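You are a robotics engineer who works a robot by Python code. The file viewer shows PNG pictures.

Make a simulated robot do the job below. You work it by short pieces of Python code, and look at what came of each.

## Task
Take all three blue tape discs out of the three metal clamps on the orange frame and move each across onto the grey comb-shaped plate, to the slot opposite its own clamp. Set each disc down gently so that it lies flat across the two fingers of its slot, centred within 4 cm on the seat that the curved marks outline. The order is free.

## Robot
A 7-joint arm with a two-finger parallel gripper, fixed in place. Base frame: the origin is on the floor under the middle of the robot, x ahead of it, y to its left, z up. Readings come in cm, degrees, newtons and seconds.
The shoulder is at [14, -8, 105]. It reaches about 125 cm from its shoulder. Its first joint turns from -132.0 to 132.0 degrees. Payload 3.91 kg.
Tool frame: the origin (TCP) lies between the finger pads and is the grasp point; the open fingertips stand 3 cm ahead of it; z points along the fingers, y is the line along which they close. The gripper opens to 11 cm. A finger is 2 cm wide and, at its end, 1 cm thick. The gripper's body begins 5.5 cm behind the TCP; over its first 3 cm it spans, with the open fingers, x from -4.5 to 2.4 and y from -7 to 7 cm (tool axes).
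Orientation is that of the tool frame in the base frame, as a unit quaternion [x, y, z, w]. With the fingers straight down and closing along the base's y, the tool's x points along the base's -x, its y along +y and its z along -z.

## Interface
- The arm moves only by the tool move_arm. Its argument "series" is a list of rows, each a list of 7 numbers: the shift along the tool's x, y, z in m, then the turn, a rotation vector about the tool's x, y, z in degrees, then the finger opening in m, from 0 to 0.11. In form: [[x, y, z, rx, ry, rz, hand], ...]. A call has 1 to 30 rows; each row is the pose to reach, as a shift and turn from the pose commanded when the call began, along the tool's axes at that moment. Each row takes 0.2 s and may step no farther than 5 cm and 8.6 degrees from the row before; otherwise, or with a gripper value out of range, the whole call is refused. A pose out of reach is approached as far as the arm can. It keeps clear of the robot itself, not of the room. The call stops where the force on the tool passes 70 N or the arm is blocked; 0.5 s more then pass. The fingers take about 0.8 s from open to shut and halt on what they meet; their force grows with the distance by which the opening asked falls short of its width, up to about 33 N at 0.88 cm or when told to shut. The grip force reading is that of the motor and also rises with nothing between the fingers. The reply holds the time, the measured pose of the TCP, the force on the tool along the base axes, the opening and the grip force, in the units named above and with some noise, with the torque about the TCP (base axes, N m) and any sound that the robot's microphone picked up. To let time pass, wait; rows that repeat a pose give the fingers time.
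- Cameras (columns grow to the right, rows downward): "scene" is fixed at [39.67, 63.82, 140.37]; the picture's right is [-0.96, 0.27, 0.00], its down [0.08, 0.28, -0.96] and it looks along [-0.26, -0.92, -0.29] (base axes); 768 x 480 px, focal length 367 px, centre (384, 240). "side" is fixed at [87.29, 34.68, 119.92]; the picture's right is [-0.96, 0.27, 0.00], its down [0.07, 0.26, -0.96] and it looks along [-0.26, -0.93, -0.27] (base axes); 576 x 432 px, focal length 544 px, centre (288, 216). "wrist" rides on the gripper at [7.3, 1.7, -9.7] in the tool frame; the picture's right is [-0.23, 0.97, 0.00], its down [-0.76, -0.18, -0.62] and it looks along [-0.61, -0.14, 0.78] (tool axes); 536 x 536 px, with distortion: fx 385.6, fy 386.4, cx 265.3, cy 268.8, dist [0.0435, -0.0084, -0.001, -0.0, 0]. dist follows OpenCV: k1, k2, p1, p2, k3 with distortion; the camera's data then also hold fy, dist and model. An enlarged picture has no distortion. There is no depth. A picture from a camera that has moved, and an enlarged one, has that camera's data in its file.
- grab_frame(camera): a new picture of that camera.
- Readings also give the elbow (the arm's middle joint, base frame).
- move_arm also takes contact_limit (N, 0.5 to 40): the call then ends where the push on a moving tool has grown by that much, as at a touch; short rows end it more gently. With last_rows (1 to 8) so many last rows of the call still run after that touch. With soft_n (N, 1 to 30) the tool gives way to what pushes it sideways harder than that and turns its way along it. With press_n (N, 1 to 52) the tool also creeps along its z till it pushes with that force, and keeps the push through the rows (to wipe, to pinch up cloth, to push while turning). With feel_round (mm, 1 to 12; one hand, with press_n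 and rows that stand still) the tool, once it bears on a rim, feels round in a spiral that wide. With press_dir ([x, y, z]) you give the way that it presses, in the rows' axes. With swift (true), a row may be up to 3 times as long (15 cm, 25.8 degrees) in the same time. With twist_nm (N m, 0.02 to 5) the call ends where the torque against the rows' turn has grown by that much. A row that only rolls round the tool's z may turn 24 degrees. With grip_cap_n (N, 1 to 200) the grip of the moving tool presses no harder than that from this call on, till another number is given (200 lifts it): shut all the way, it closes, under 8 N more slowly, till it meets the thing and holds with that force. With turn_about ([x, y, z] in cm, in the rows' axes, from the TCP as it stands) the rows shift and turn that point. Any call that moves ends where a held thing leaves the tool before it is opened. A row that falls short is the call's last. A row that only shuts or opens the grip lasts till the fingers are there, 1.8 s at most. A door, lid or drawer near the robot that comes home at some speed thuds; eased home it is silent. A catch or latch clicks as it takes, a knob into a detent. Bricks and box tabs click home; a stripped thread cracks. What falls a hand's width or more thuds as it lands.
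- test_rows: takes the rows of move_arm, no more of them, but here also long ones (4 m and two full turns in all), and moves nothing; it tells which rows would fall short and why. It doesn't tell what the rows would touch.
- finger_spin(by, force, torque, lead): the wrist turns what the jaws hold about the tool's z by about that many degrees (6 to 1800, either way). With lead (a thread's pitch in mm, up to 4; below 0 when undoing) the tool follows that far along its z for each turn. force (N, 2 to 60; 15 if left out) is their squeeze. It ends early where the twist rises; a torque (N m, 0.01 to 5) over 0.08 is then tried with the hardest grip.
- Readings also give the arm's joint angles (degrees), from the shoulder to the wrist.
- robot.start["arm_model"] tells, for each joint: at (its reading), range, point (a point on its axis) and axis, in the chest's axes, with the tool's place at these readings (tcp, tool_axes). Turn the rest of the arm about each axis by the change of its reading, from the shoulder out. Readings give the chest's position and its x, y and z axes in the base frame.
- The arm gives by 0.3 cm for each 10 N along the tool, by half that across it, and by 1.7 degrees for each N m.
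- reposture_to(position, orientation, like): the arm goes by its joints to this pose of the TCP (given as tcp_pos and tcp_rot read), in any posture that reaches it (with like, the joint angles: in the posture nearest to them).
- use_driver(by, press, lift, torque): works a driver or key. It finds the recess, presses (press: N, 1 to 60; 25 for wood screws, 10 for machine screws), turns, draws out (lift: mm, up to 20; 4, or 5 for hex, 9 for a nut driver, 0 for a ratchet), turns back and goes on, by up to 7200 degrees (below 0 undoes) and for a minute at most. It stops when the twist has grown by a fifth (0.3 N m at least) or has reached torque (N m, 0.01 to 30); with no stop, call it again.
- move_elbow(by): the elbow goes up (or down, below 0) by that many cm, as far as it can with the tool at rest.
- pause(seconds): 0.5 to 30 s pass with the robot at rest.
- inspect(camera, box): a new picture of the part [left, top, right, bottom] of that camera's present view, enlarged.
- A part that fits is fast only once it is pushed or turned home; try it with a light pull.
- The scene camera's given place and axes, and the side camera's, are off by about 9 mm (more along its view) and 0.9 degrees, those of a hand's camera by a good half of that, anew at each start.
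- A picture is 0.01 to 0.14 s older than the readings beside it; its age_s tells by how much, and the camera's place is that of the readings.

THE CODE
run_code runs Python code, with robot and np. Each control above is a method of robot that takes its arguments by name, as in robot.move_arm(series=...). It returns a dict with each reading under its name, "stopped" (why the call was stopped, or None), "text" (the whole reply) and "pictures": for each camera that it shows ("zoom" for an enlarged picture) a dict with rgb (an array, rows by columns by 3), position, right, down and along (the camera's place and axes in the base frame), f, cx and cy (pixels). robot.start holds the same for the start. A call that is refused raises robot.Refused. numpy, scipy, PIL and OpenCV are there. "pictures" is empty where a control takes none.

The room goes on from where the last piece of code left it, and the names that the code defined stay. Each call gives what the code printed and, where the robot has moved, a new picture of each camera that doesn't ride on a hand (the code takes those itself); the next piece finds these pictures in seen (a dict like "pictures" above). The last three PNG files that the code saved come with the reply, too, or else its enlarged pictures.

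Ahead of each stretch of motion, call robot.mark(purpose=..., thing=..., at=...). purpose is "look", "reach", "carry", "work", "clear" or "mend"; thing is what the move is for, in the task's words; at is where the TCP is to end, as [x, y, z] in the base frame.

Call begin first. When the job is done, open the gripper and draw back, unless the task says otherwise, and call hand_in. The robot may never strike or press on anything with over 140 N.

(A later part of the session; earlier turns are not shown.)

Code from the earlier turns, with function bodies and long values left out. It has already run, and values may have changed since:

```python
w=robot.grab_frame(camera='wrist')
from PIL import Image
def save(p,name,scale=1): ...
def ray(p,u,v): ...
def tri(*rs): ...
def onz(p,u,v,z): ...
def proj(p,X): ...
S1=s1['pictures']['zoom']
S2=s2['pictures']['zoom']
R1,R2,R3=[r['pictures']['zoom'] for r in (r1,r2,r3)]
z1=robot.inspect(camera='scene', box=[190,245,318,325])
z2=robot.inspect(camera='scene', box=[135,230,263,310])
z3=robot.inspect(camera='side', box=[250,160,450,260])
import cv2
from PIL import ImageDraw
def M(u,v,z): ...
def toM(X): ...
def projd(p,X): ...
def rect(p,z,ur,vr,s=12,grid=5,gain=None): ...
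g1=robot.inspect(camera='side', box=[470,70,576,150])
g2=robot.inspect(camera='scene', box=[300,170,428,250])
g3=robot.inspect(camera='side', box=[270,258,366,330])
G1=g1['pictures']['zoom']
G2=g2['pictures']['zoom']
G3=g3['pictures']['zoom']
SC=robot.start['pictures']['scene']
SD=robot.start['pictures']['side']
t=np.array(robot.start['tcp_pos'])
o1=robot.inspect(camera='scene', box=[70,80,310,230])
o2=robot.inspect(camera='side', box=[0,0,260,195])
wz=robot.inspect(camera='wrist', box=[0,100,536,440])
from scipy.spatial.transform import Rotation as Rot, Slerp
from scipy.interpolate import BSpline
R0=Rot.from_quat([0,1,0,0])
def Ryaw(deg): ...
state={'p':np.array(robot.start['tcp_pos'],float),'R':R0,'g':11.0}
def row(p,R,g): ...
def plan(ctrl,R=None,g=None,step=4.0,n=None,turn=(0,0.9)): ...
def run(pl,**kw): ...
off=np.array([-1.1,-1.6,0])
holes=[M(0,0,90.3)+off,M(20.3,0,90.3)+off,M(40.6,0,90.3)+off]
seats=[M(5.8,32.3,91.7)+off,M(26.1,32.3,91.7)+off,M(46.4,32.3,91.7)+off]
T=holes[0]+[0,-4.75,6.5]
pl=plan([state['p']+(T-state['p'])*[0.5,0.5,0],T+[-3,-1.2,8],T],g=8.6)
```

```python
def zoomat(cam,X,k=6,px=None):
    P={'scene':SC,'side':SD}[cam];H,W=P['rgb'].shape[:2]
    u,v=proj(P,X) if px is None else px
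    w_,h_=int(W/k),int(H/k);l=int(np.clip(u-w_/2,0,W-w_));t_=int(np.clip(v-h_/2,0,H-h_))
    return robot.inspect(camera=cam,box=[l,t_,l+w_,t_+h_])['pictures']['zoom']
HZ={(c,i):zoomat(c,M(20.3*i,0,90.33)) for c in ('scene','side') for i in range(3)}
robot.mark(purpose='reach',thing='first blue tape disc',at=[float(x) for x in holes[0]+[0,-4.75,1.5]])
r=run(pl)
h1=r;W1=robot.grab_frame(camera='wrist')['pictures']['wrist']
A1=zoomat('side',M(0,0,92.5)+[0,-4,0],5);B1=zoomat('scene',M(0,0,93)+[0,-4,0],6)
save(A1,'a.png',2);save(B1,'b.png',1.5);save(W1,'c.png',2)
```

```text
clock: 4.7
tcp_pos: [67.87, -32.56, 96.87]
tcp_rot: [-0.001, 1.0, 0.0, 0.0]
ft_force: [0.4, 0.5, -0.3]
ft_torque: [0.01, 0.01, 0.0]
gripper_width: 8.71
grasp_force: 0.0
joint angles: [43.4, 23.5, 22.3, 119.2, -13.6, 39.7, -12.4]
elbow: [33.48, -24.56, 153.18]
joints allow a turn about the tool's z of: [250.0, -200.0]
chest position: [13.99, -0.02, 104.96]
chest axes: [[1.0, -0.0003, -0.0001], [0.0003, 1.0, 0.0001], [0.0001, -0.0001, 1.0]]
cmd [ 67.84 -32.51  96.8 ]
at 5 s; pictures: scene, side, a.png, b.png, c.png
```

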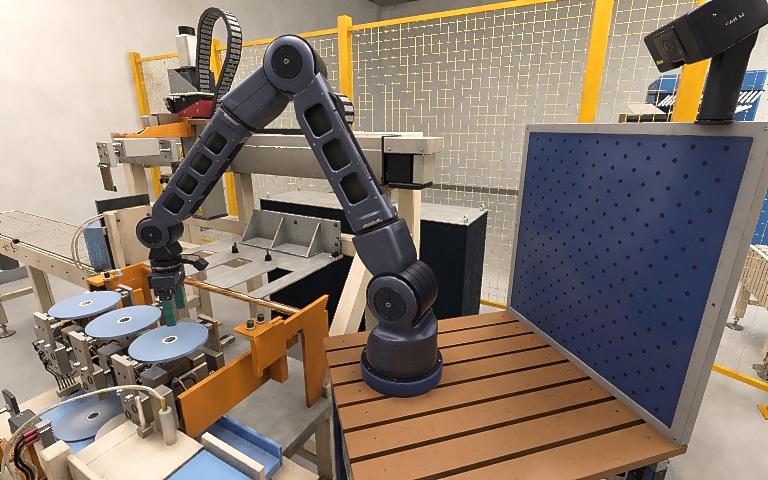

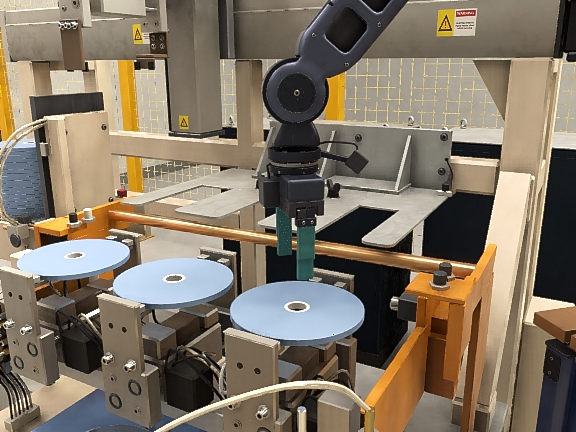

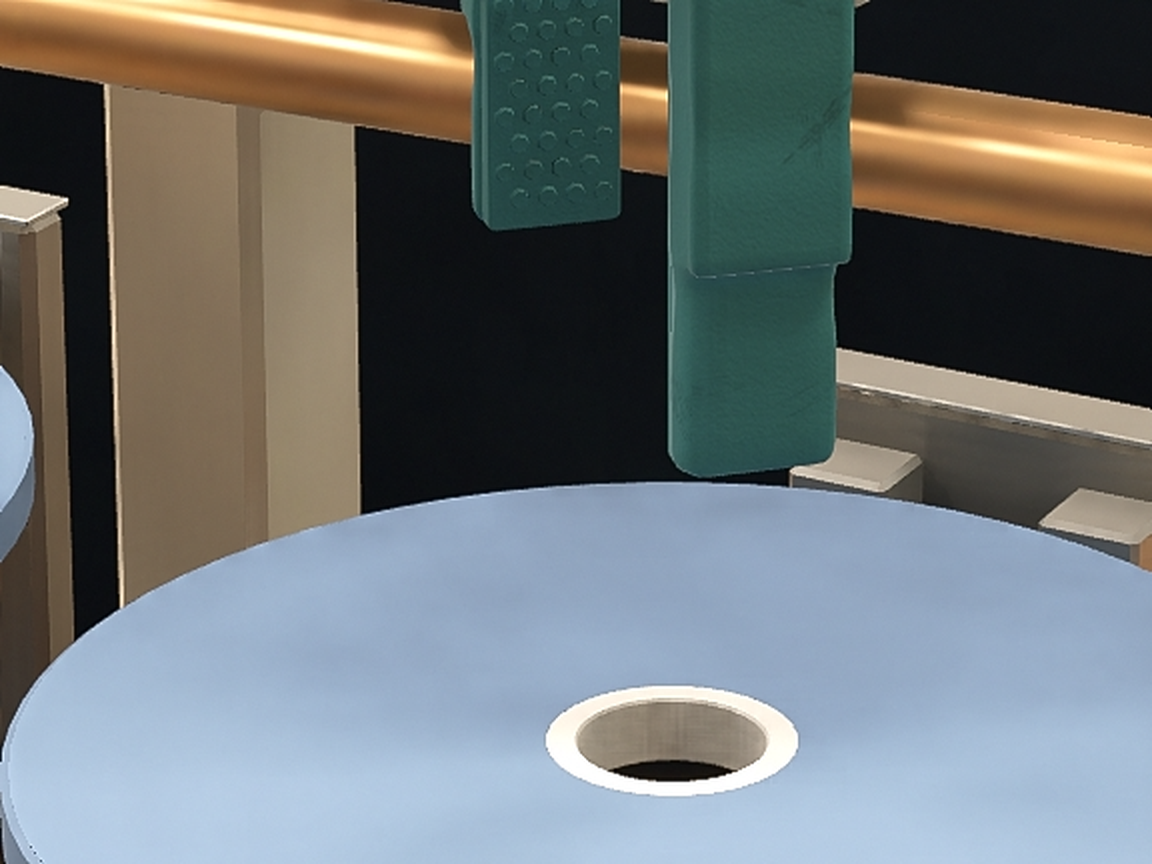

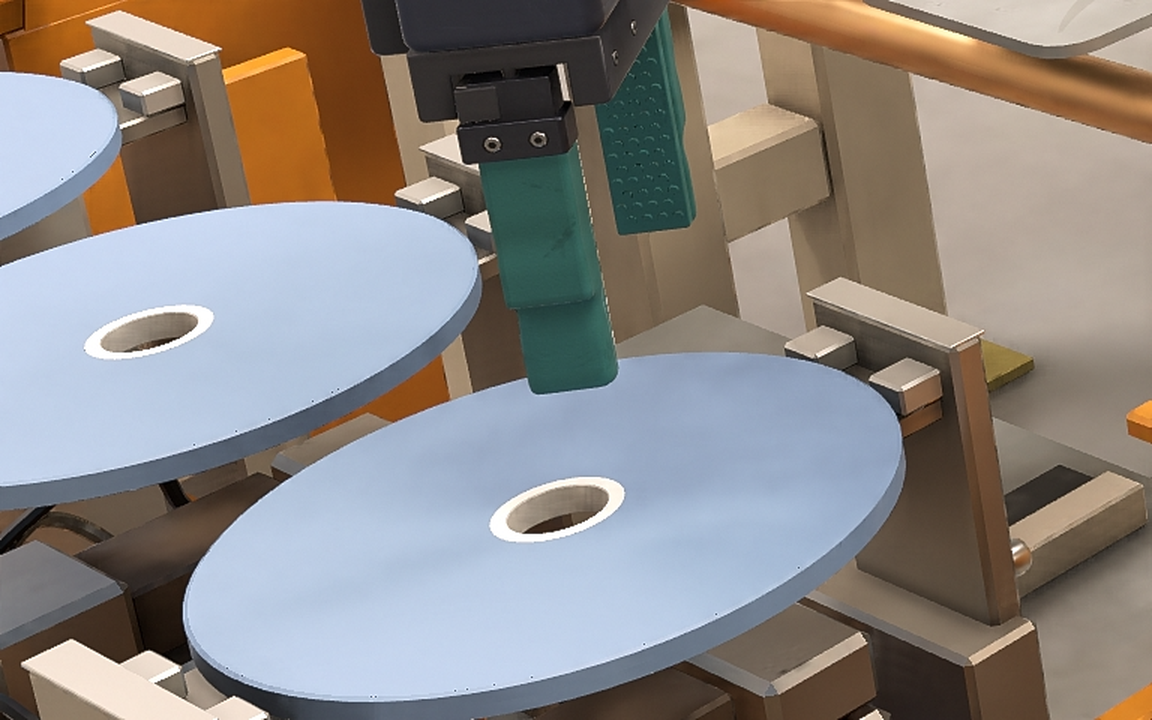

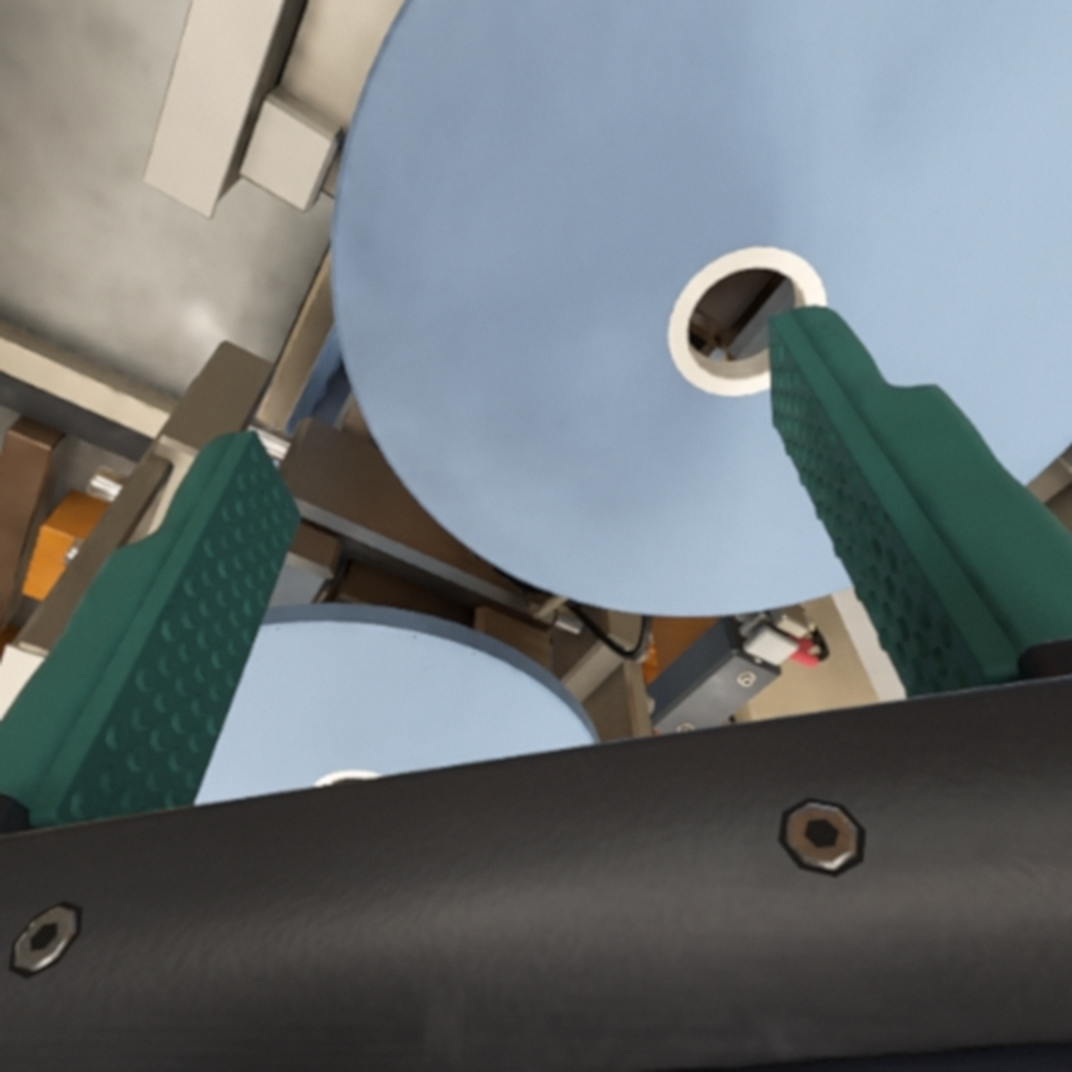

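```python
from scipy.optimize import least_squares
from scipy.ndimage import map_coordinates
print('hole',tri(ray(A1,672/2,740/2),ray(B1,557/1.5,510/1.5)))
print('near outer mid',tri(ray(A1,763/2,469/2),ray(B1,570/1.5,390/1.5)))
print('far inner mid',tri(ray(A1,553/2,224/2),ray(B1,651/1.5,232/1.5)))
def blueness(p):
    a=p['rgb'].astype(float);return (a[...,2]-a[...,0])/(a.sum(-1)+30)
def ringpts(p,seed,n=90):
    # outer edge of white ring against blue
    b=blueness(p);a=p['rgb'].astype(float);out=[]
    for th in np.linspace(0,2*np.pi,n,endpoint=False):
        rr=np.arange(0,130,0.25);x=seed[0]+rr*np.cos(th);y=seed[1]+rr*np.sin(th)
        bb=map_coordinates(b,[y,x],order=1);red=map_coordinates(a[...,0],[y,x],order=1)
        idx=np.where((bb>0.065)&(red>105))[0]
        if len(idx)==0: continue
        i=idx[0]
        if i<16 or i>len(rr)-20: continue
        hi=red[i-16:i].max();lo=np.median(red[i+8:i+20])
        if hi<195 or hi-lo<25 or lo<105: continue
        seg=red[i-16:i+12];j=np.where(seg>(hi+lo)/2)[0][-1]
        if j>=len(seg)-1: continue
        f_=(seg[j]-(hi+lo)/2)/(seg[j]-seg[j+1]);r_=rr[i-16+j]+0.25*f_
        out.append([seed[0]+r_*np.cos(th),seed[1]+r_*np.sin(th)])
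    return np.array(out)
rings=[]
for (c,i),p in HZ.items():
    a=p['rgb'].astype(int);s0=proj(p,M(20.3*i,0,90.33));m=(a.min(-1)>238)
    yy,xx=np.nonzero(m);k=(abs(xx-s0[0])<95)&(abs(yy-s0[1])<(45 if i==0 else 36))
    seed=[(xx[k].min()+xx[k].max())/2,(yy[k].min()+yy[k].max())/2]
    pts=ringpts(p,seed);print(c,i,seed,len(pts),cv2.fitEllipse(pts.astype(np.float32)))
    rings.append((c,p,'h%d'%i,pts,'ring'))
pts=ringpts(W1,[372,160]);print(len(pts),cv2.fitEllipse(pts.astype(np.float32)));rings.append(('wrist',W1,'h0',pts,'ring'))
def crop(p,box,k,name):
    im=Image.fromarray(p['rgb']).crop(box);im=im.resize((im.width*k,im.height*k),Image.BICUBIC);im.save(name)
crop(W1,(320,110,450,240),8,'a.png');crop(W1,(60,40,190,280),4,'b.png');crop(w['pictures']['wrist'],(70,130,460,380),3,'c.png')
print({a:b for a,b in W1.items() if a!='rgb'});print({a:b for a,b in A1.items() if a!='rgb'})
```

```text
hole (array([ 68.95, -26.18,  90.3 ]), [0.35, 0.35])
near outer mid (array([ 67.93, -25.72,  94.08]), [0.36, 0.36])
far inner mid (array([ 68.02, -35.21,  94.02]), [0.36, 0.36])
scene 0 [np.float64(383.0), np.float64(231.0)] 7 ((399.3328552246094, 338.6887512207031), (1.6740186214447021, 40.077144622802734), 73.91337585449219)
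scene 1 [np.float64(387.0), np.float64(239.0)] 5 ((417.99481201171875, 278.9690856933594), (71.61277770996094, 326.5852355957031), 72.32264709472656)
scene 2 [np.float64(384.0), np.float64(234.5)] 28 ((375.779052734375, 253.92576599121094), (98.3639907836914, 405.5346984863281), 76.52323913574219)
side 0 [np.float64(294.0), np.float64(236.0)] 42 ((294.1292419433594, 238.41622924804688), (66.1222152709961, 151.5403594970703), 90.13006591796875)
Traceback (most recent call last):
  File "code9", line 30, in <module>
    pts=ringpts(p,seed);print(c,i,seed,len(pts),cv2.fitEllipse(pts.astype(np.float32)))
                                                ~~~~~~~~~~~~~~^^^^^^^^^^^^^^^^^^^^^^^^
cv2.error: OpenCV(4.12.0) /io/opencv/modules/imgproc/src/shapedescr.cpp:361: error: (-201:Incorrect size of input array) There should be at least 5 points to fit the ellipse in function 'fitEllipseNoDirect'
at 5 s; pictures: none, as the robot has not moved
```

```python
ims=[]
for (c,i),p in HZ.items():
    a=p['rgb'];H,W=a.shape[:2];ims.append(a[H//2-70:H//2+70,W//2-120:W//2+120]);print(c,i,a[H//2,W//2-110],a[H//2+5,W//2+110])
Image.fromarray(np.vstack([np.hstack(ims[:3]),np.hstack(ims[3:])])).resize((1440,560),Image.BICUBIC).save('a.png')
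print(W1['rgb'][160,325:350])
```

```text
scene 0 [200 214 240] [194 210 235]
scene 1 [206 221 246] [201 216 240]
scene 2 [206 220 244] [205 220 244]
side 0 [192 214 237] [189 210 235]
side 1 [198 219 243] [194 215 240]
side 2 [197 217 241] [198 218 242]
[[143 162 183]
 [144 163 185]
 [143 163 184]
 [143 163 183]
 [143 162 183]
 [142 161 182]
 [140 159 179]
 [141 158 177]
 [145 158 174]
 [170 176 184]
 [212 212 209]
 [232 226 215]
 [236 227 213]
 [237 227 211]
 [237 227 211]
 [237 227 211]
 [236 226 210]
 [238 228 214]
 [219 210 196]
 [151 141 128]
 [ 85  74  63]
 [ 75  63  53]
 [ 83  71  60]
 [ 82  71  61]
 [ 76  66  56]]
at 5 s; pictures: a.png
```

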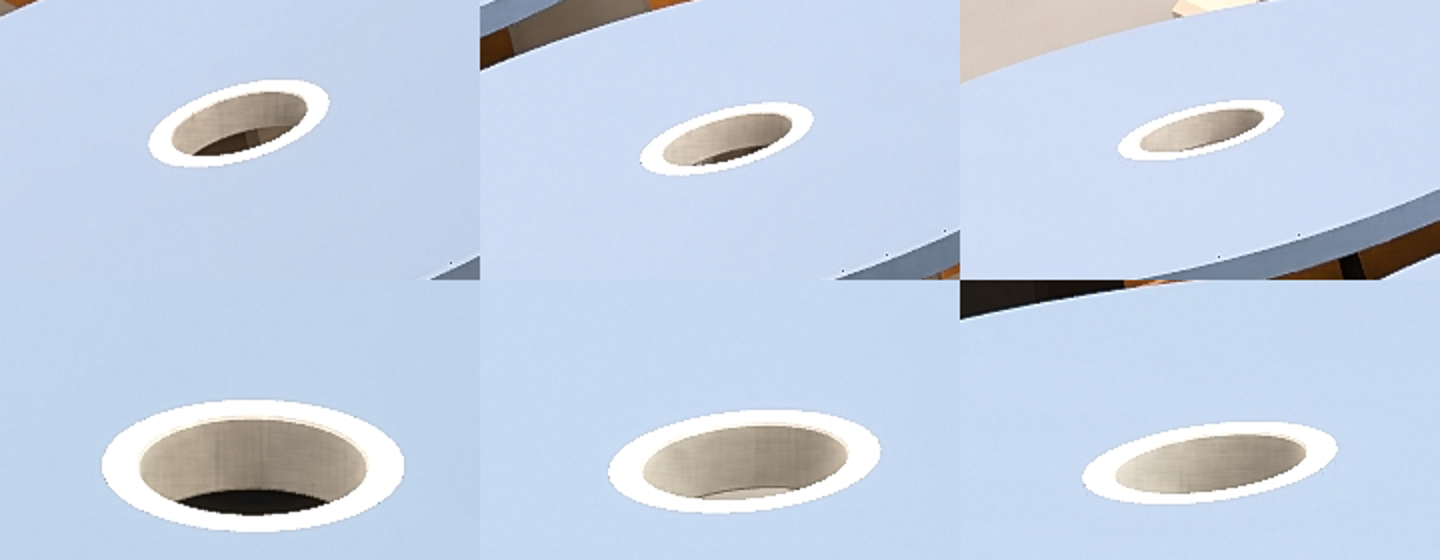

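```python
def ringfix(p,s0):
    a=p['rgb'].astype(int);m=(a[...,0]>232).astype(np.uint8)
    cs,_=cv2.findContours(m,cv2.RETR_EXTERNAL,cv2.CHAIN_APPROX_NONE)
    cs=[c for c in cs if cv2.contourArea(c)>500];c=min(cs,key=lambda c:np.linalg.norm(c[:,0].mean(0)-s0))
    return cv2.fitEllipse(c)
HC={}
for (c,i),p in HZ.items():
    e=ringfix(p,proj(p,M(20.3*i,0,90.33)));HC[c,i]=e[0];print(c,i,e)
for i in range(3): print(tri(ray(HZ['scene',i],*HC['scene',i]),ray(HZ['side',i],*HC['side',i])))
pts=ringpts(W1,[372,160]);print(len(pts),cv2.fitEllipse(pts.astype(np.float32)));RP1=pts
def crop(p,box,k,name,pts=None):
    im=Image.fromarray(p['rgb']).crop(box);im=im.resize((im.width*k,im.height*k),Image.BICUBIC)
    if pts is not None:
        d=ImageDraw.Draw(im)
        for x,y in pts:
            x=(x-box[0]+.5)*k;y=(y-box[1]+.5)*k;d.ellipse([x-2,y-2,x+2,y+2],fill='red')
    im.save(name)
crop(W1,(320,110,450,240),8,'a.png',pts);crop(W1,(60,40,190,280),4,'b.png');crop(w['pictures']['wrist'],(70,130,460,380),3,'c.png')
print({a:b for a,b in W1.items() if a!='rgb'});print({a:b for a,b in A1.items() if a!='rgb'})
```

```text
scene 0 ((383.039306640625, 231.1596221923828), (36.14768600463867, 91.80474853515625), 74.5311279296875)
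scene 1 ((386.8957214355469, 238.92303466796875), (28.436595916748047, 88.62474822998047), 75.19631958007812)
scene 2 ((383.9559631347656, 234.55270385742188), (22.616043090820312, 84.14389038085938), 76.51034545898438)
side 0 ((294.082763671875, 238.40753173828125), (64.83026123046875, 150.19595336914062), 90.3271713256836)
side 1 ((299.8067626953125, 236.18882751464844), (49.47408676147461, 135.95018005371094), 84.80279541015625)
side 2 ((292.4751892089844, 236.91818237304688), (37.34129333496094, 127.56481170654297), 82.69463348388672)
(array([ 68.96, -26.2 ,  90.31]), [0.36, 0.36])
(array([ 83.3 , -40.21,  90.29]), [0.4, 0.4])
(array([ 98.02, -54.62,  90.25]), [0.45, 0.45])
70 ((373.45794677734375, 160.3732147216797), (69.24751281738281, 84.21697998046875), 54.44739532470703)
{'position': array([ 60.47, -30.9 , 106.44]), 'right': array([0.23, 0.97, 0.  ]), 'down': array([ 0.76, -0.18,  0.62]), 'along': array([ 0.61, -0.14, -0.78]), 'f': 385.6, 'cx': 265.3, 'cy': 268.8, 'fy': 386.4, 'dist': array([ 0.04, -0.01, -0.  , -0.  ,  0.  ]), 'model': 'radial', 'age_s': 0.027}
{'position': array([ 87.29,  34.68, 119.92]), 'right': array([-0.96,  0.27,  0.  ]), 'down': array([ 0.07,  0.26, -0.96]), 'along': array([-0.26, -0.93, -0.27]), 'f': 2723.1, 'cx': 290.5, 'cy': -84.5, 'age_s': 0.081}
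at 5 s; pictures: a.png, b.png, c.png
```

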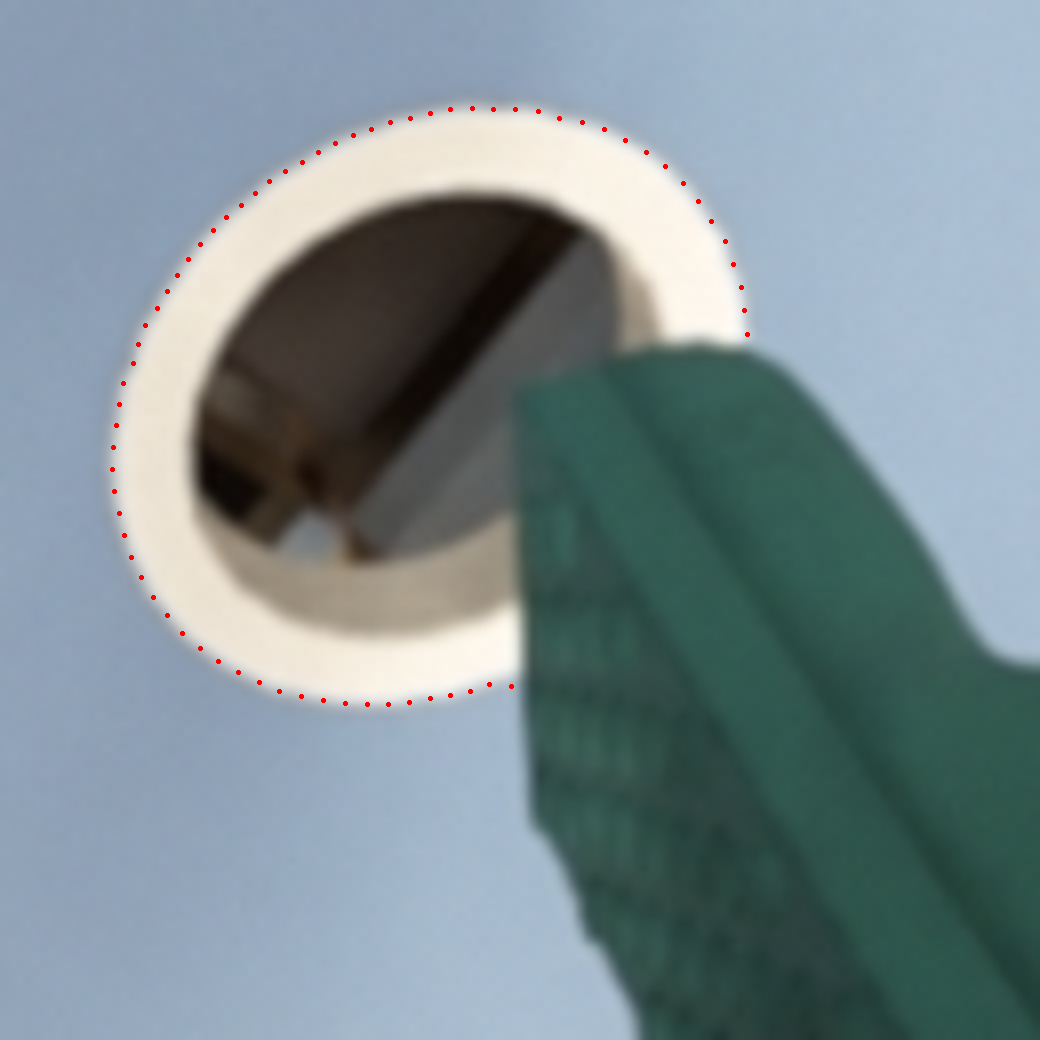

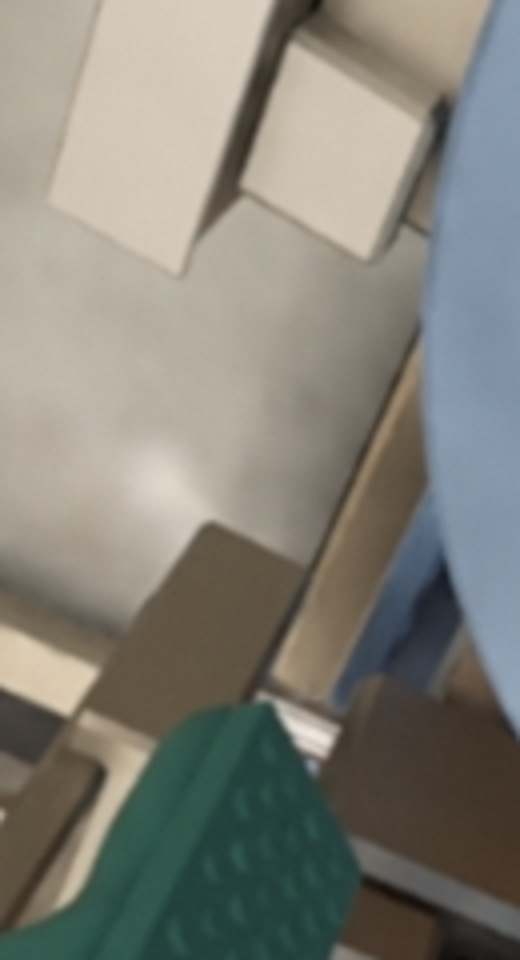

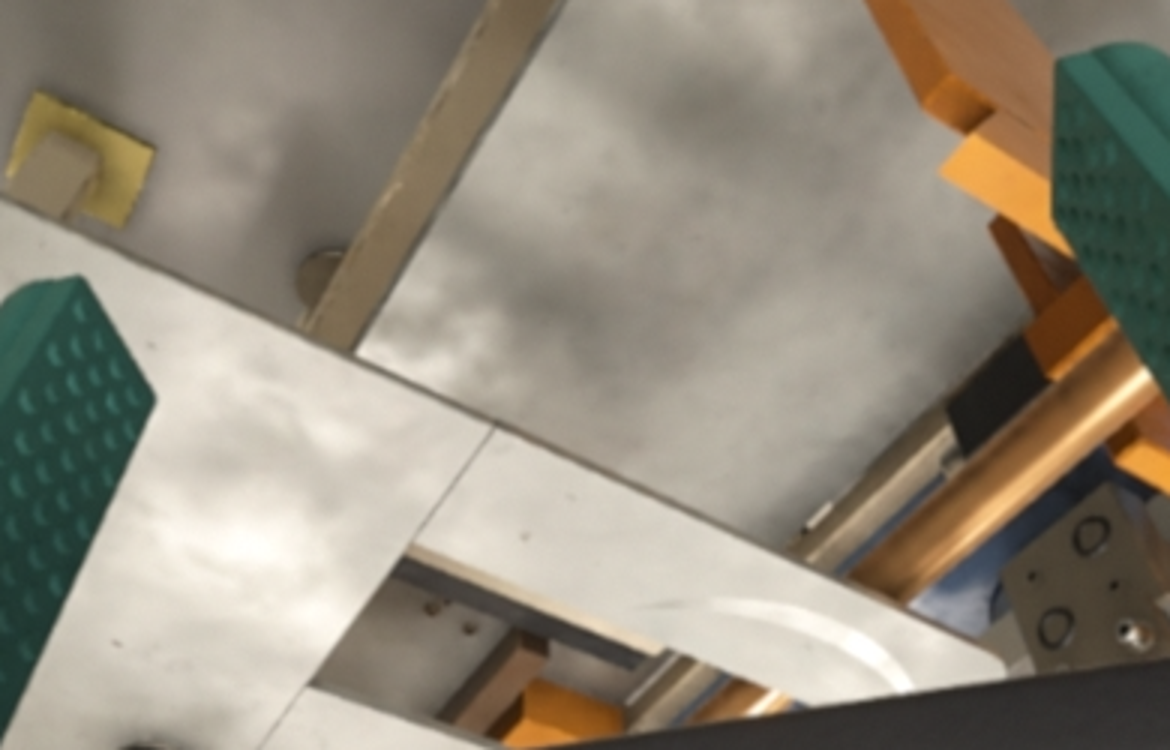

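```python
W0=w['pictures']['wrist'];Z1,Z2,Z3=[x['pictures']['zoom'] for x in (z1,z2,z3)]
def adj(p,c):
    B=np.array([p['right'],p['down'],p['along']]).T;Bn=B@Rot.from_rotvec(c[3:6],degrees=True).as_matrix()
    q=dict(p);q['position']=p['position']+B@c[:3];q['right'],q['down'],q['along']=Bn.T;return q
poses={'s':(np.array(robot.start['tcp_pos']),Rot.from_quat(robot.start['tcp_rot']),11.0),'h1':(np.array(h1['tcp_pos']),Rot.from_quat(h1['tcp_rot']),8.71)}
def px(u,v,k=1): return np.array([u/k-(0.5 if k!=1 else 0),v/k-(0.5 if k!=1 else 0)])
obs=[]
def ob(cam,p,name,uv,sig): obs.append((cam,p,name,np.array(uv,float),sig))
for n,uv in [((1,1),(421.5,149.5)),((-1,1),(419.8,202.2)),((1,-1),(96.8,221.2)),((-1,-1),(121.8,262.8))]: ob('wrist',W0,('s',*n),uv,1)
for n,uv in [((1,1),(383.6,157.9)),((-1,1),(386.1,211.8)),((1,-1),(127,215)),((-1,-1),(150,257.5))]: ob('wrist',W1,('h1',*n),uv,1)
ob('side',G1,('s',-1,-1),px(296,673,2),1.5);ob('side',G1,('s',1,-1),px(385,670,2),1.5);ob('side',G1,('s',-1,1),px(719,754,2),1.5)
ob('scene',G2,('s',-1,-1),px(403,527,1.5),1.5)
ob('side',A1,('h1',-1,-1),px(489,231,2),1.5);ob('side',A1,('h1',1,-1),px(621,218,2),1.5);ob('side',A1,('h1',-1,1),px(668,456,2),2)
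ob('scene',B1,('h1',-1,-1),px(620,236,1.5),1.5);ob('scene',B1,('h1',1,-1),px(684,228,1.5),1.5);ob('scene',B1,('h1',1,1),px(620,375,1.5),2)
for (c,i),uv in HC.items(): ob(c,HZ[c,i],'h%d'%i,uv,0.6)
ob('wrist',W1,'jb+',(71.3,89.5),1);ob('wrist',W1,'jf+',(105,108.5),1)
for n,a,b in [('jb+',(514,114),(840,277)),('jf+',(470,147),(807,294)),('jf-',(979,246),(950,347)),('jb-',(1017,212),(984,330))]:
    ob('side',G3,n,px(*a,2),1.5);ob('scene',B1,n,px(*b,1.5),1.5)
for n,a,b,c in [('p1f',(781,195),(629,403),(172.5,358.2)),('p1n',(944,236),(863,434),(207.2,310.5)),('pse',(1058,260),(1027,453),(235.2,271.8)),('p2f',(436,113),(145,341),None),('p2n',(570,146),(331,365),None)]:
    ob('scene',Z1,n,px(*a,1.5),1.5);ob('side',Z3,n,px(*b,2),1.2)
    if c: ob('wrist',W0,n,c,1)
ob('scene',Z2,'p3f',px(625,174,1.5),1.5);ob('scene',Z2,'p3n',px(754,206,1.5),1.5);ob('side',R3,'p3f',(148,207),2);ob('side',R3,'p3n',(196,214),2)
ringobs=[(W1,'h0',RP1[::3])]
def undist(p,pts):
    pts=np.array(pts,float).reshape(-1,1,2)
    K=np.array([[p['f'],0,p['cx']],[0,p.get('fy',p['f']),p['cy']],[0,0,1]])
    return cv2.undistortPoints(pts,K,np.array(p.get('dist',[0]*5),float))[:,0]
def back(p,pts,z):
    n=undist(p,pts);d=p['along']+n[:,:1]*p['right']+n[:,1:]*p['down']
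    return p['position']+d*((z-p['position'][2])/d[:,2:])
def BA():
    names=sorted({o[2] for o in obs if isinstance(o[2],str)})
    X0=[tri(*[ray(o[1],*o[3]) for o in obs if o[2]==n and o[0]!='wrist'])[0] for n in names]
    ci={'scene':0,'side':6,'wrist':12}
    def unpack(x): return {k:x[i:i+6] for k,i in ci.items()},x[18:21],dict(zip(names,x[21:].reshape(-1,3)))
    def res(x,verbose=False):
        C,(hw,dg,rr),P=unpack(x);out=[]
        for cam,p,n,uv,sig in obs:
            if isinstance(n,str): X=P[n]
            else: t,R,g=poses[n[0]];X=t+R.apply([n[1]*hw,n[2]*(g/2+dg),3])
            e=projd(adj(p,C[cam]),X)-uv;out+=list(e/sig)
            if verbose and np.abs(e/sig).max()>1.2: print(cam,n,e)
        for p,n,pts in ringobs:
            q=back(adj(p,C['wrist']),pts,P[n][2]);e=np.linalg.norm(q-P[n],axis=1)-rr;out+=list(e/0.05)
            if verbose: print('ring',n,e.mean(),e.std())
        for k in ci: s=0.6 if k=='wrist' else 1;out+=list(C[k]/(s*np.array([.6,.6,1.5,.55,.55,.55])))
        out+=[(hw-1)/.05,dg/.1,(rr-1.6)/0.02]
        for pre in 'hpj':
            zs=np.array([P[n][2] for n in names if n[0]==pre]);out+=list((zs-zs.mean())/0.03)
        return np.array(out)
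    s=least_squares(res,np.r_[np.zeros(18),1,0,1.6,np.ravel(X0)],loss='soft_l1');res(s.x,True)
    C,e,P=unpack(s.x);print(s.cost,C,e)
    for n in names: print(n,P[n])
    return C,P
CAL,PT=BA()
```

```text
wrist ('s', 1, 1) [-3.06 -0.07]
wrist ('s', -1, 1) [-2.18  0.77]
wrist ('h1', 1, 1) [2.57 0.2 ]
wrist ('h1', -1, 1) [ 2.17 -1.3 ]
wrist ('h1', -1, -1) [1.21 0.42]
scene ('h1', -1, -1) [-3.07 -0.17]
scene ('h1', 1, 1) [-2.41 -2.75]
ring h0 0.005426774254341636 0.011925437305540137
22.467835824844578 {'scene': array([ 0.35, -0.25, -0.91, -0.03,  0.42,  0.21]), 'side': array([-0.58, -0.91, -0.15, -0.07,  0.14,  0.39]), 'wrist': array([ 0.37, -0.1 ,  1.06, -0.55, -0.36,  0.16])} [0.97 0.06 1.64]
h0 [ 68.88 -27.85  90.  ]
h1 [ 83.52 -42.37  90.01]
h2 [ 98.55 -57.31  90.  ]
jb+ [ 63.26 -38.15  91.  ]
jb- [ 58.48 -33.39  90.99]
jf+ [ 64.1  -37.33  90.99]
jf- [ 59.31 -32.55  90.99]
p1f [ 42.59 -68.86  91.43]
p1n [ 36.33 -62.55  91.42]
p2f [ 57.16 -83.69  91.43]
p2n [ 51.28 -77.67  91.43]
p3f [ 71.95 -98.72  91.43]
p3n [ 65.48 -92.03  91.43]
pse [ 32.17 -58.45  91.43]
at 5 s; pictures: none, as the robot has not moved
```

```python
O=np.array([*PT['h0'][:2],0]);U=PT['h2']-PT['h0'];U[2]=0;U/=np.linalg.norm(U);V=np.array([U[1],-U[0],0]);print(U,V)
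for n in PT: print(n,toM(PT[n]))
Wc=adj(W1,CAL['wrist'])
q=back(Wc,np.array([(405,2),(333,250),(400,483),(660,615),(1068,447)])/2-.5,90.0);print(np.linalg.norm(q-PT['h0'],axis=1))
q=back(Wc,np.array([(192,450),(470,190),(660,320),(380,636)])/8-.5+[320,110],90.0);print(np.linalg.norm(q-PT['h0'],axis=1))
rect(adj(S1,CAL['scene']),90,(-16,56),(-18,18),15).save('a.png')
rect(adj(S2,CAL['scene']),91.43,(-10,62),(15,55),15,gain=(140,215)).save('b.png')
rect(Wc,90,(-14,14),(-14,14),30).save('c.png')
```

```text
[ 0.71 -0.7   0.  ] [-0.7  -0.71  0.  ]
h0 [ 0.  0. 90.]
h1 [20.62 -0.01 90.01]
h2 [41.81 -0.   90.  ]
jb+ [ 3.26 11.27 91.  ]
jb- [-3.48 11.26 90.99]
jf+ [ 3.28 10.1  90.99]
jf- [-3.48 10.08 90.99]
p1f [10.23 47.63 91.43]
p1n [ 1.35 47.56 91.42]
p2f [31.02 47.88 91.43]
p2n [22.61 47.76 91.43]
p3f [52.1  48.13 91.43]
p3n [42.8  47.94 91.43]
pse [-4.5  47.58 91.43]
[8.64 8.63 8.74 8.58 8.51]
[1.23 1.24 1.23 1.21]
at 5 s; pictures: a.png, b.png, c.png
```

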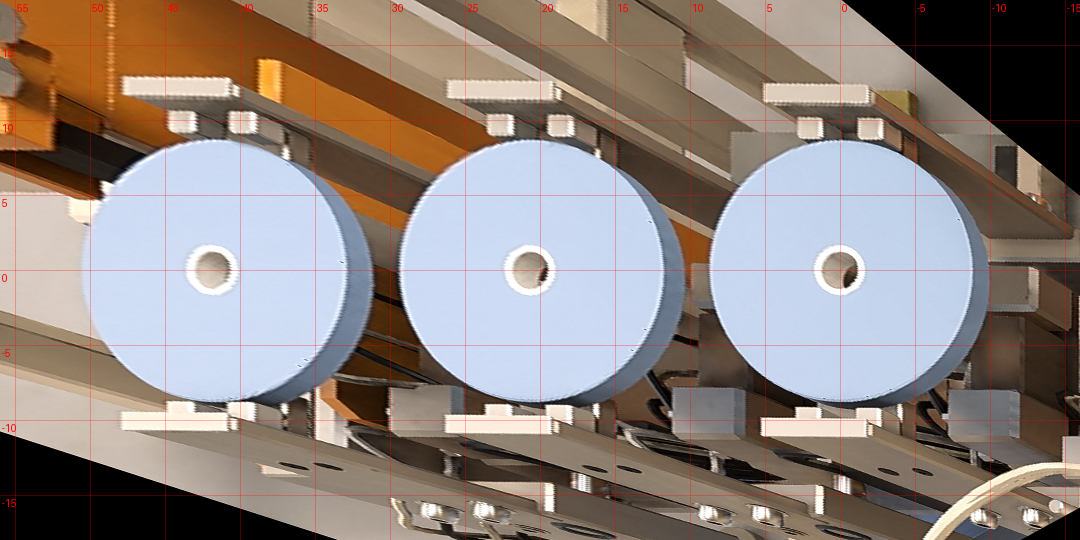

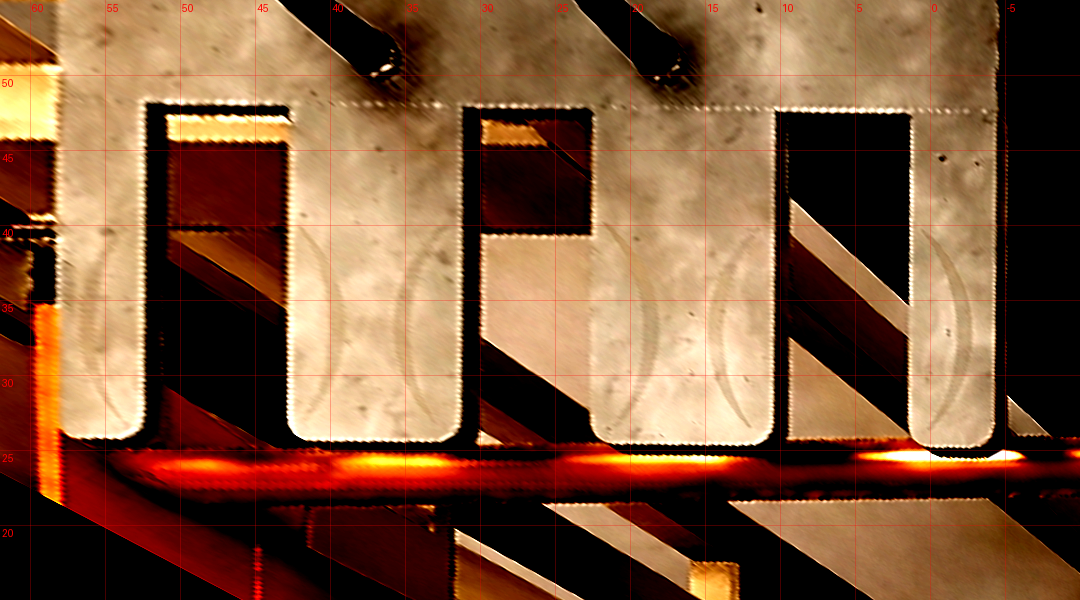

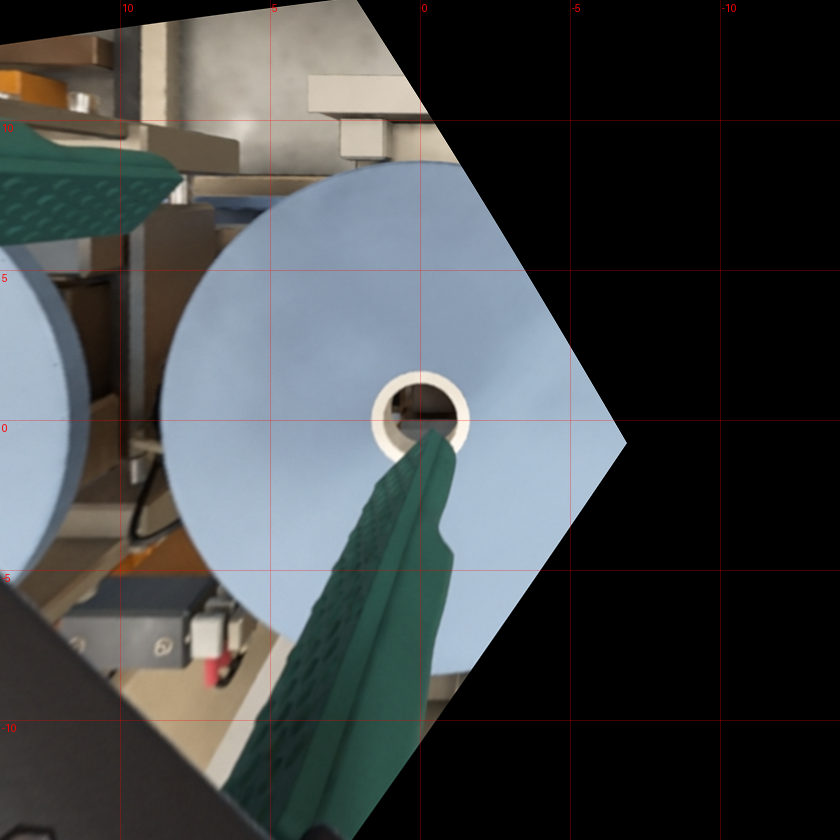

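```python
T=PT['h0']+[0,-4.8,3.6]+[-0.02,0.03,0]
robot.mark(purpose='reach',thing='first blue tape disc',at=[float(T[0]),float(T[1]),91.4])
h2=run(plan([[T[0],T[1],95.2],T],n=4))
W2=robot.grab_frame(camera='wrist')['pictures']['wrist']
def look(X,k=6):
    A=zoomat('side',None,k,px=proj(adj(SD,CAL['side']),X));B=zoomat('scene',None,6,px=proj(adj(SC,CAL['scene']),X));return A,B
A2,B2=look(PT['h0']+[0,-3,1.5])
save(A2,'a.png',2);save(B2,'b.png',1.5);save(W2,'c.png',2)
```

```text
clock: 5.9
tcp_pos: [68.93, -32.66, 93.68]
tcp_rot: [-0.002, 1.0, 0.002, 0.001]
ft_force: [-1.0, 0.0, -0.2]
ft_torque: [-0.01, -0.03, 0.0]
gripper_width: 8.71
grasp_force: 0.1
joint angles: [42.4, 26.9, 21.9, 118.6, -16.0, 37.3, -10.0]
elbow: [35.78, -25.84, 151.26]
joints allow a turn about the tool's z of: [250.0, -200.0]
chest position: [13.99, -0.02, 104.96]
chest axes: [[1.0, -0.0003, -0.0001], [0.0003, 1.0, 0.0001], [0.0001, -0.0001, 1.0]]
cmd [ 68.86 -32.62  93.6 ]
at 6 s; pictures: scene, side, a.png, b.png, c.png
```

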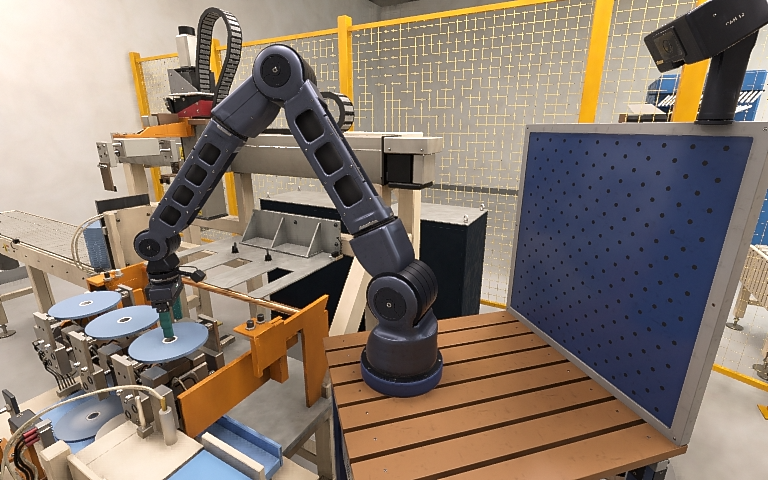

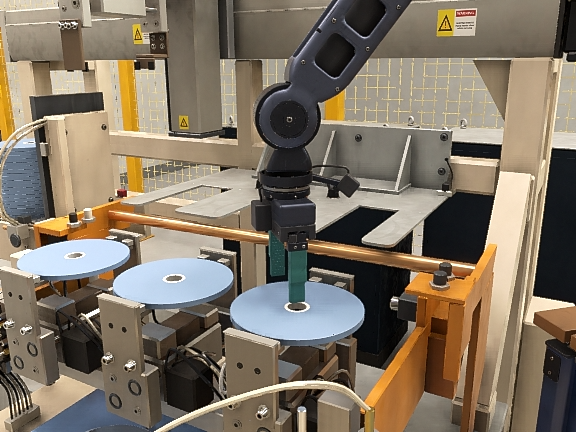

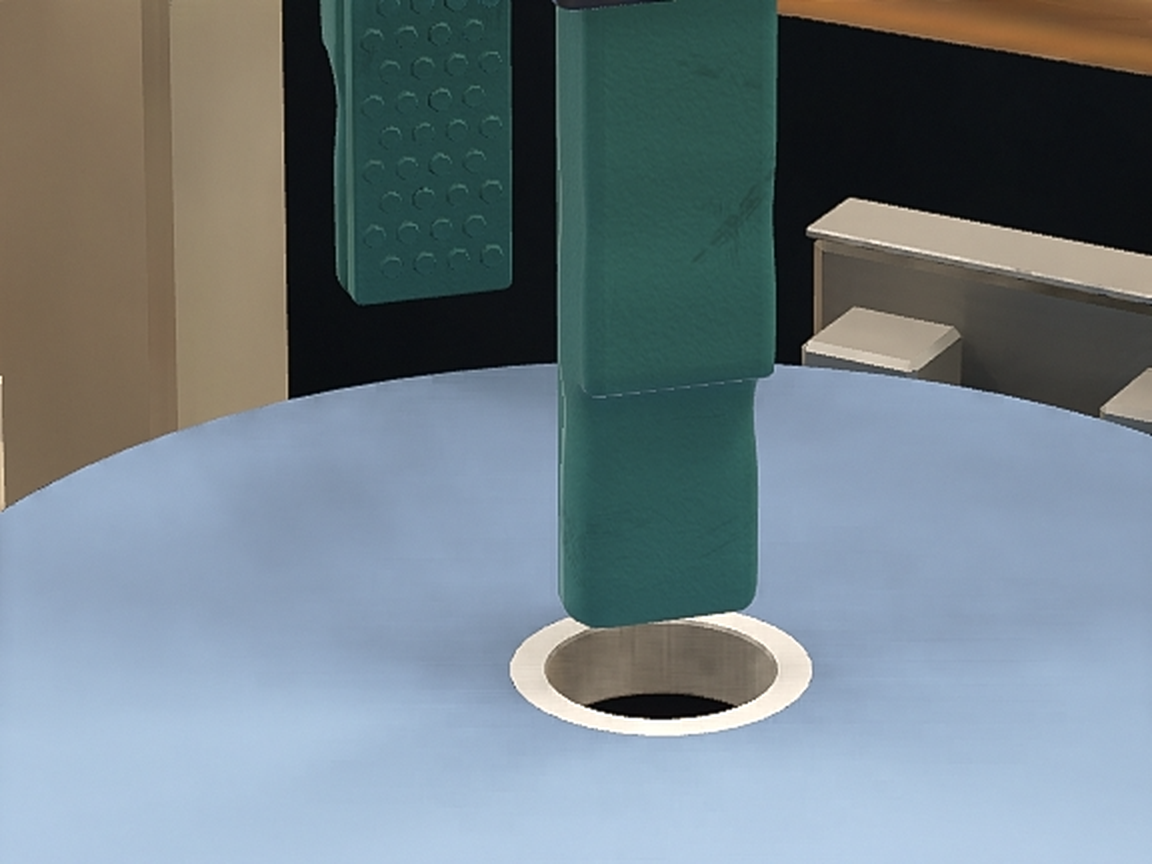

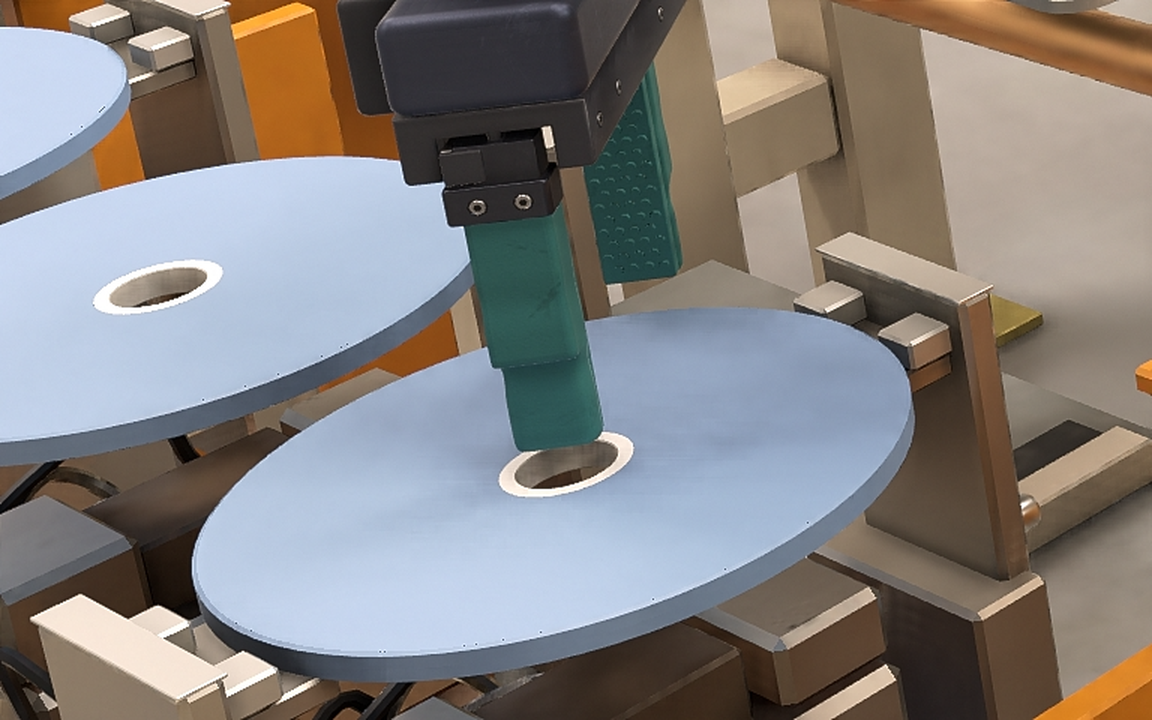

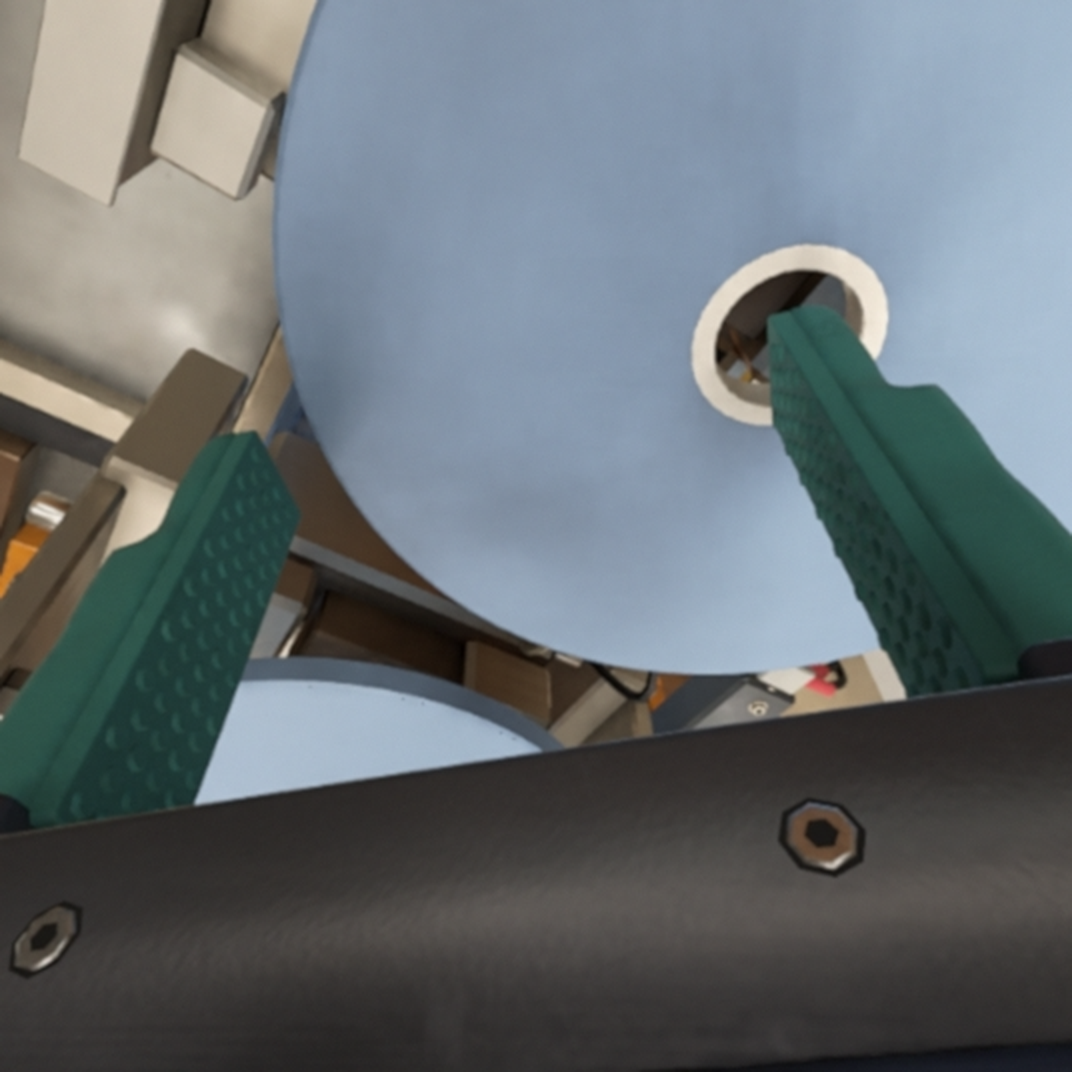

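```python
def holefit(Wp,seed,z=90.0):
    pts=ringpts(Wp,seed);q=back(adj(Wp,CAL['wrist']),pts,z)[:,:2]
    s=least_squares(lambda x:np.linalg.norm(q-x[:2],axis=1)-x[2],[*q.mean(0),1.6],loss='soft_l1',f_scale=0.02);return s.x,len(pts)
print(holefit(W1,[372,160]),holefit(W2,[392,150]))
T=state['p']+[-0.03,0,0];T[2]=91.4
r=run(plan([T],n=5),contact_limit=5)
W3=robot.grab_frame(camera='wrist')['pictures']['wrist']
A3,B3=look(PT['h0']+[0,-3,1.5])
save(A3,'a.png',1.5);save(W3,'c.png',1.5)
```

```text
(array([ 68.88, -27.86,   1.64]), 70) (array([ 68.79, -27.77,   1.63]), 74)
clock: 7.6
tcp_pos: [68.78, -32.68, 91.39]
tcp_rot: [-0.002, 1.0, 0.002, 0.0]
ft_force: [0.5, 1.0, 0.4]
ft_torque: [0.03, -0.02, 0.03]
gripper_width: 8.71
grasp_force: 0.1
joint angles: [41.5, 28.7, 20.8, 119.1, -17.0, 35.0, -9.2]
elbow: [37.42, -26.39, 150.4]
joints allow a turn about the tool's z of: [250.0, -200.0]
chest position: [13.98, -0.02, 104.96]
chest axes: [[1.0, -0.0003, 0.0], [0.0003, 1.0, 0.0001], [0.0, -0.0001, 1.0]]
cmd [ 68.83 -32.62  91.4 ]
at 8 s; pictures: scene, side, a.png, c.png
```

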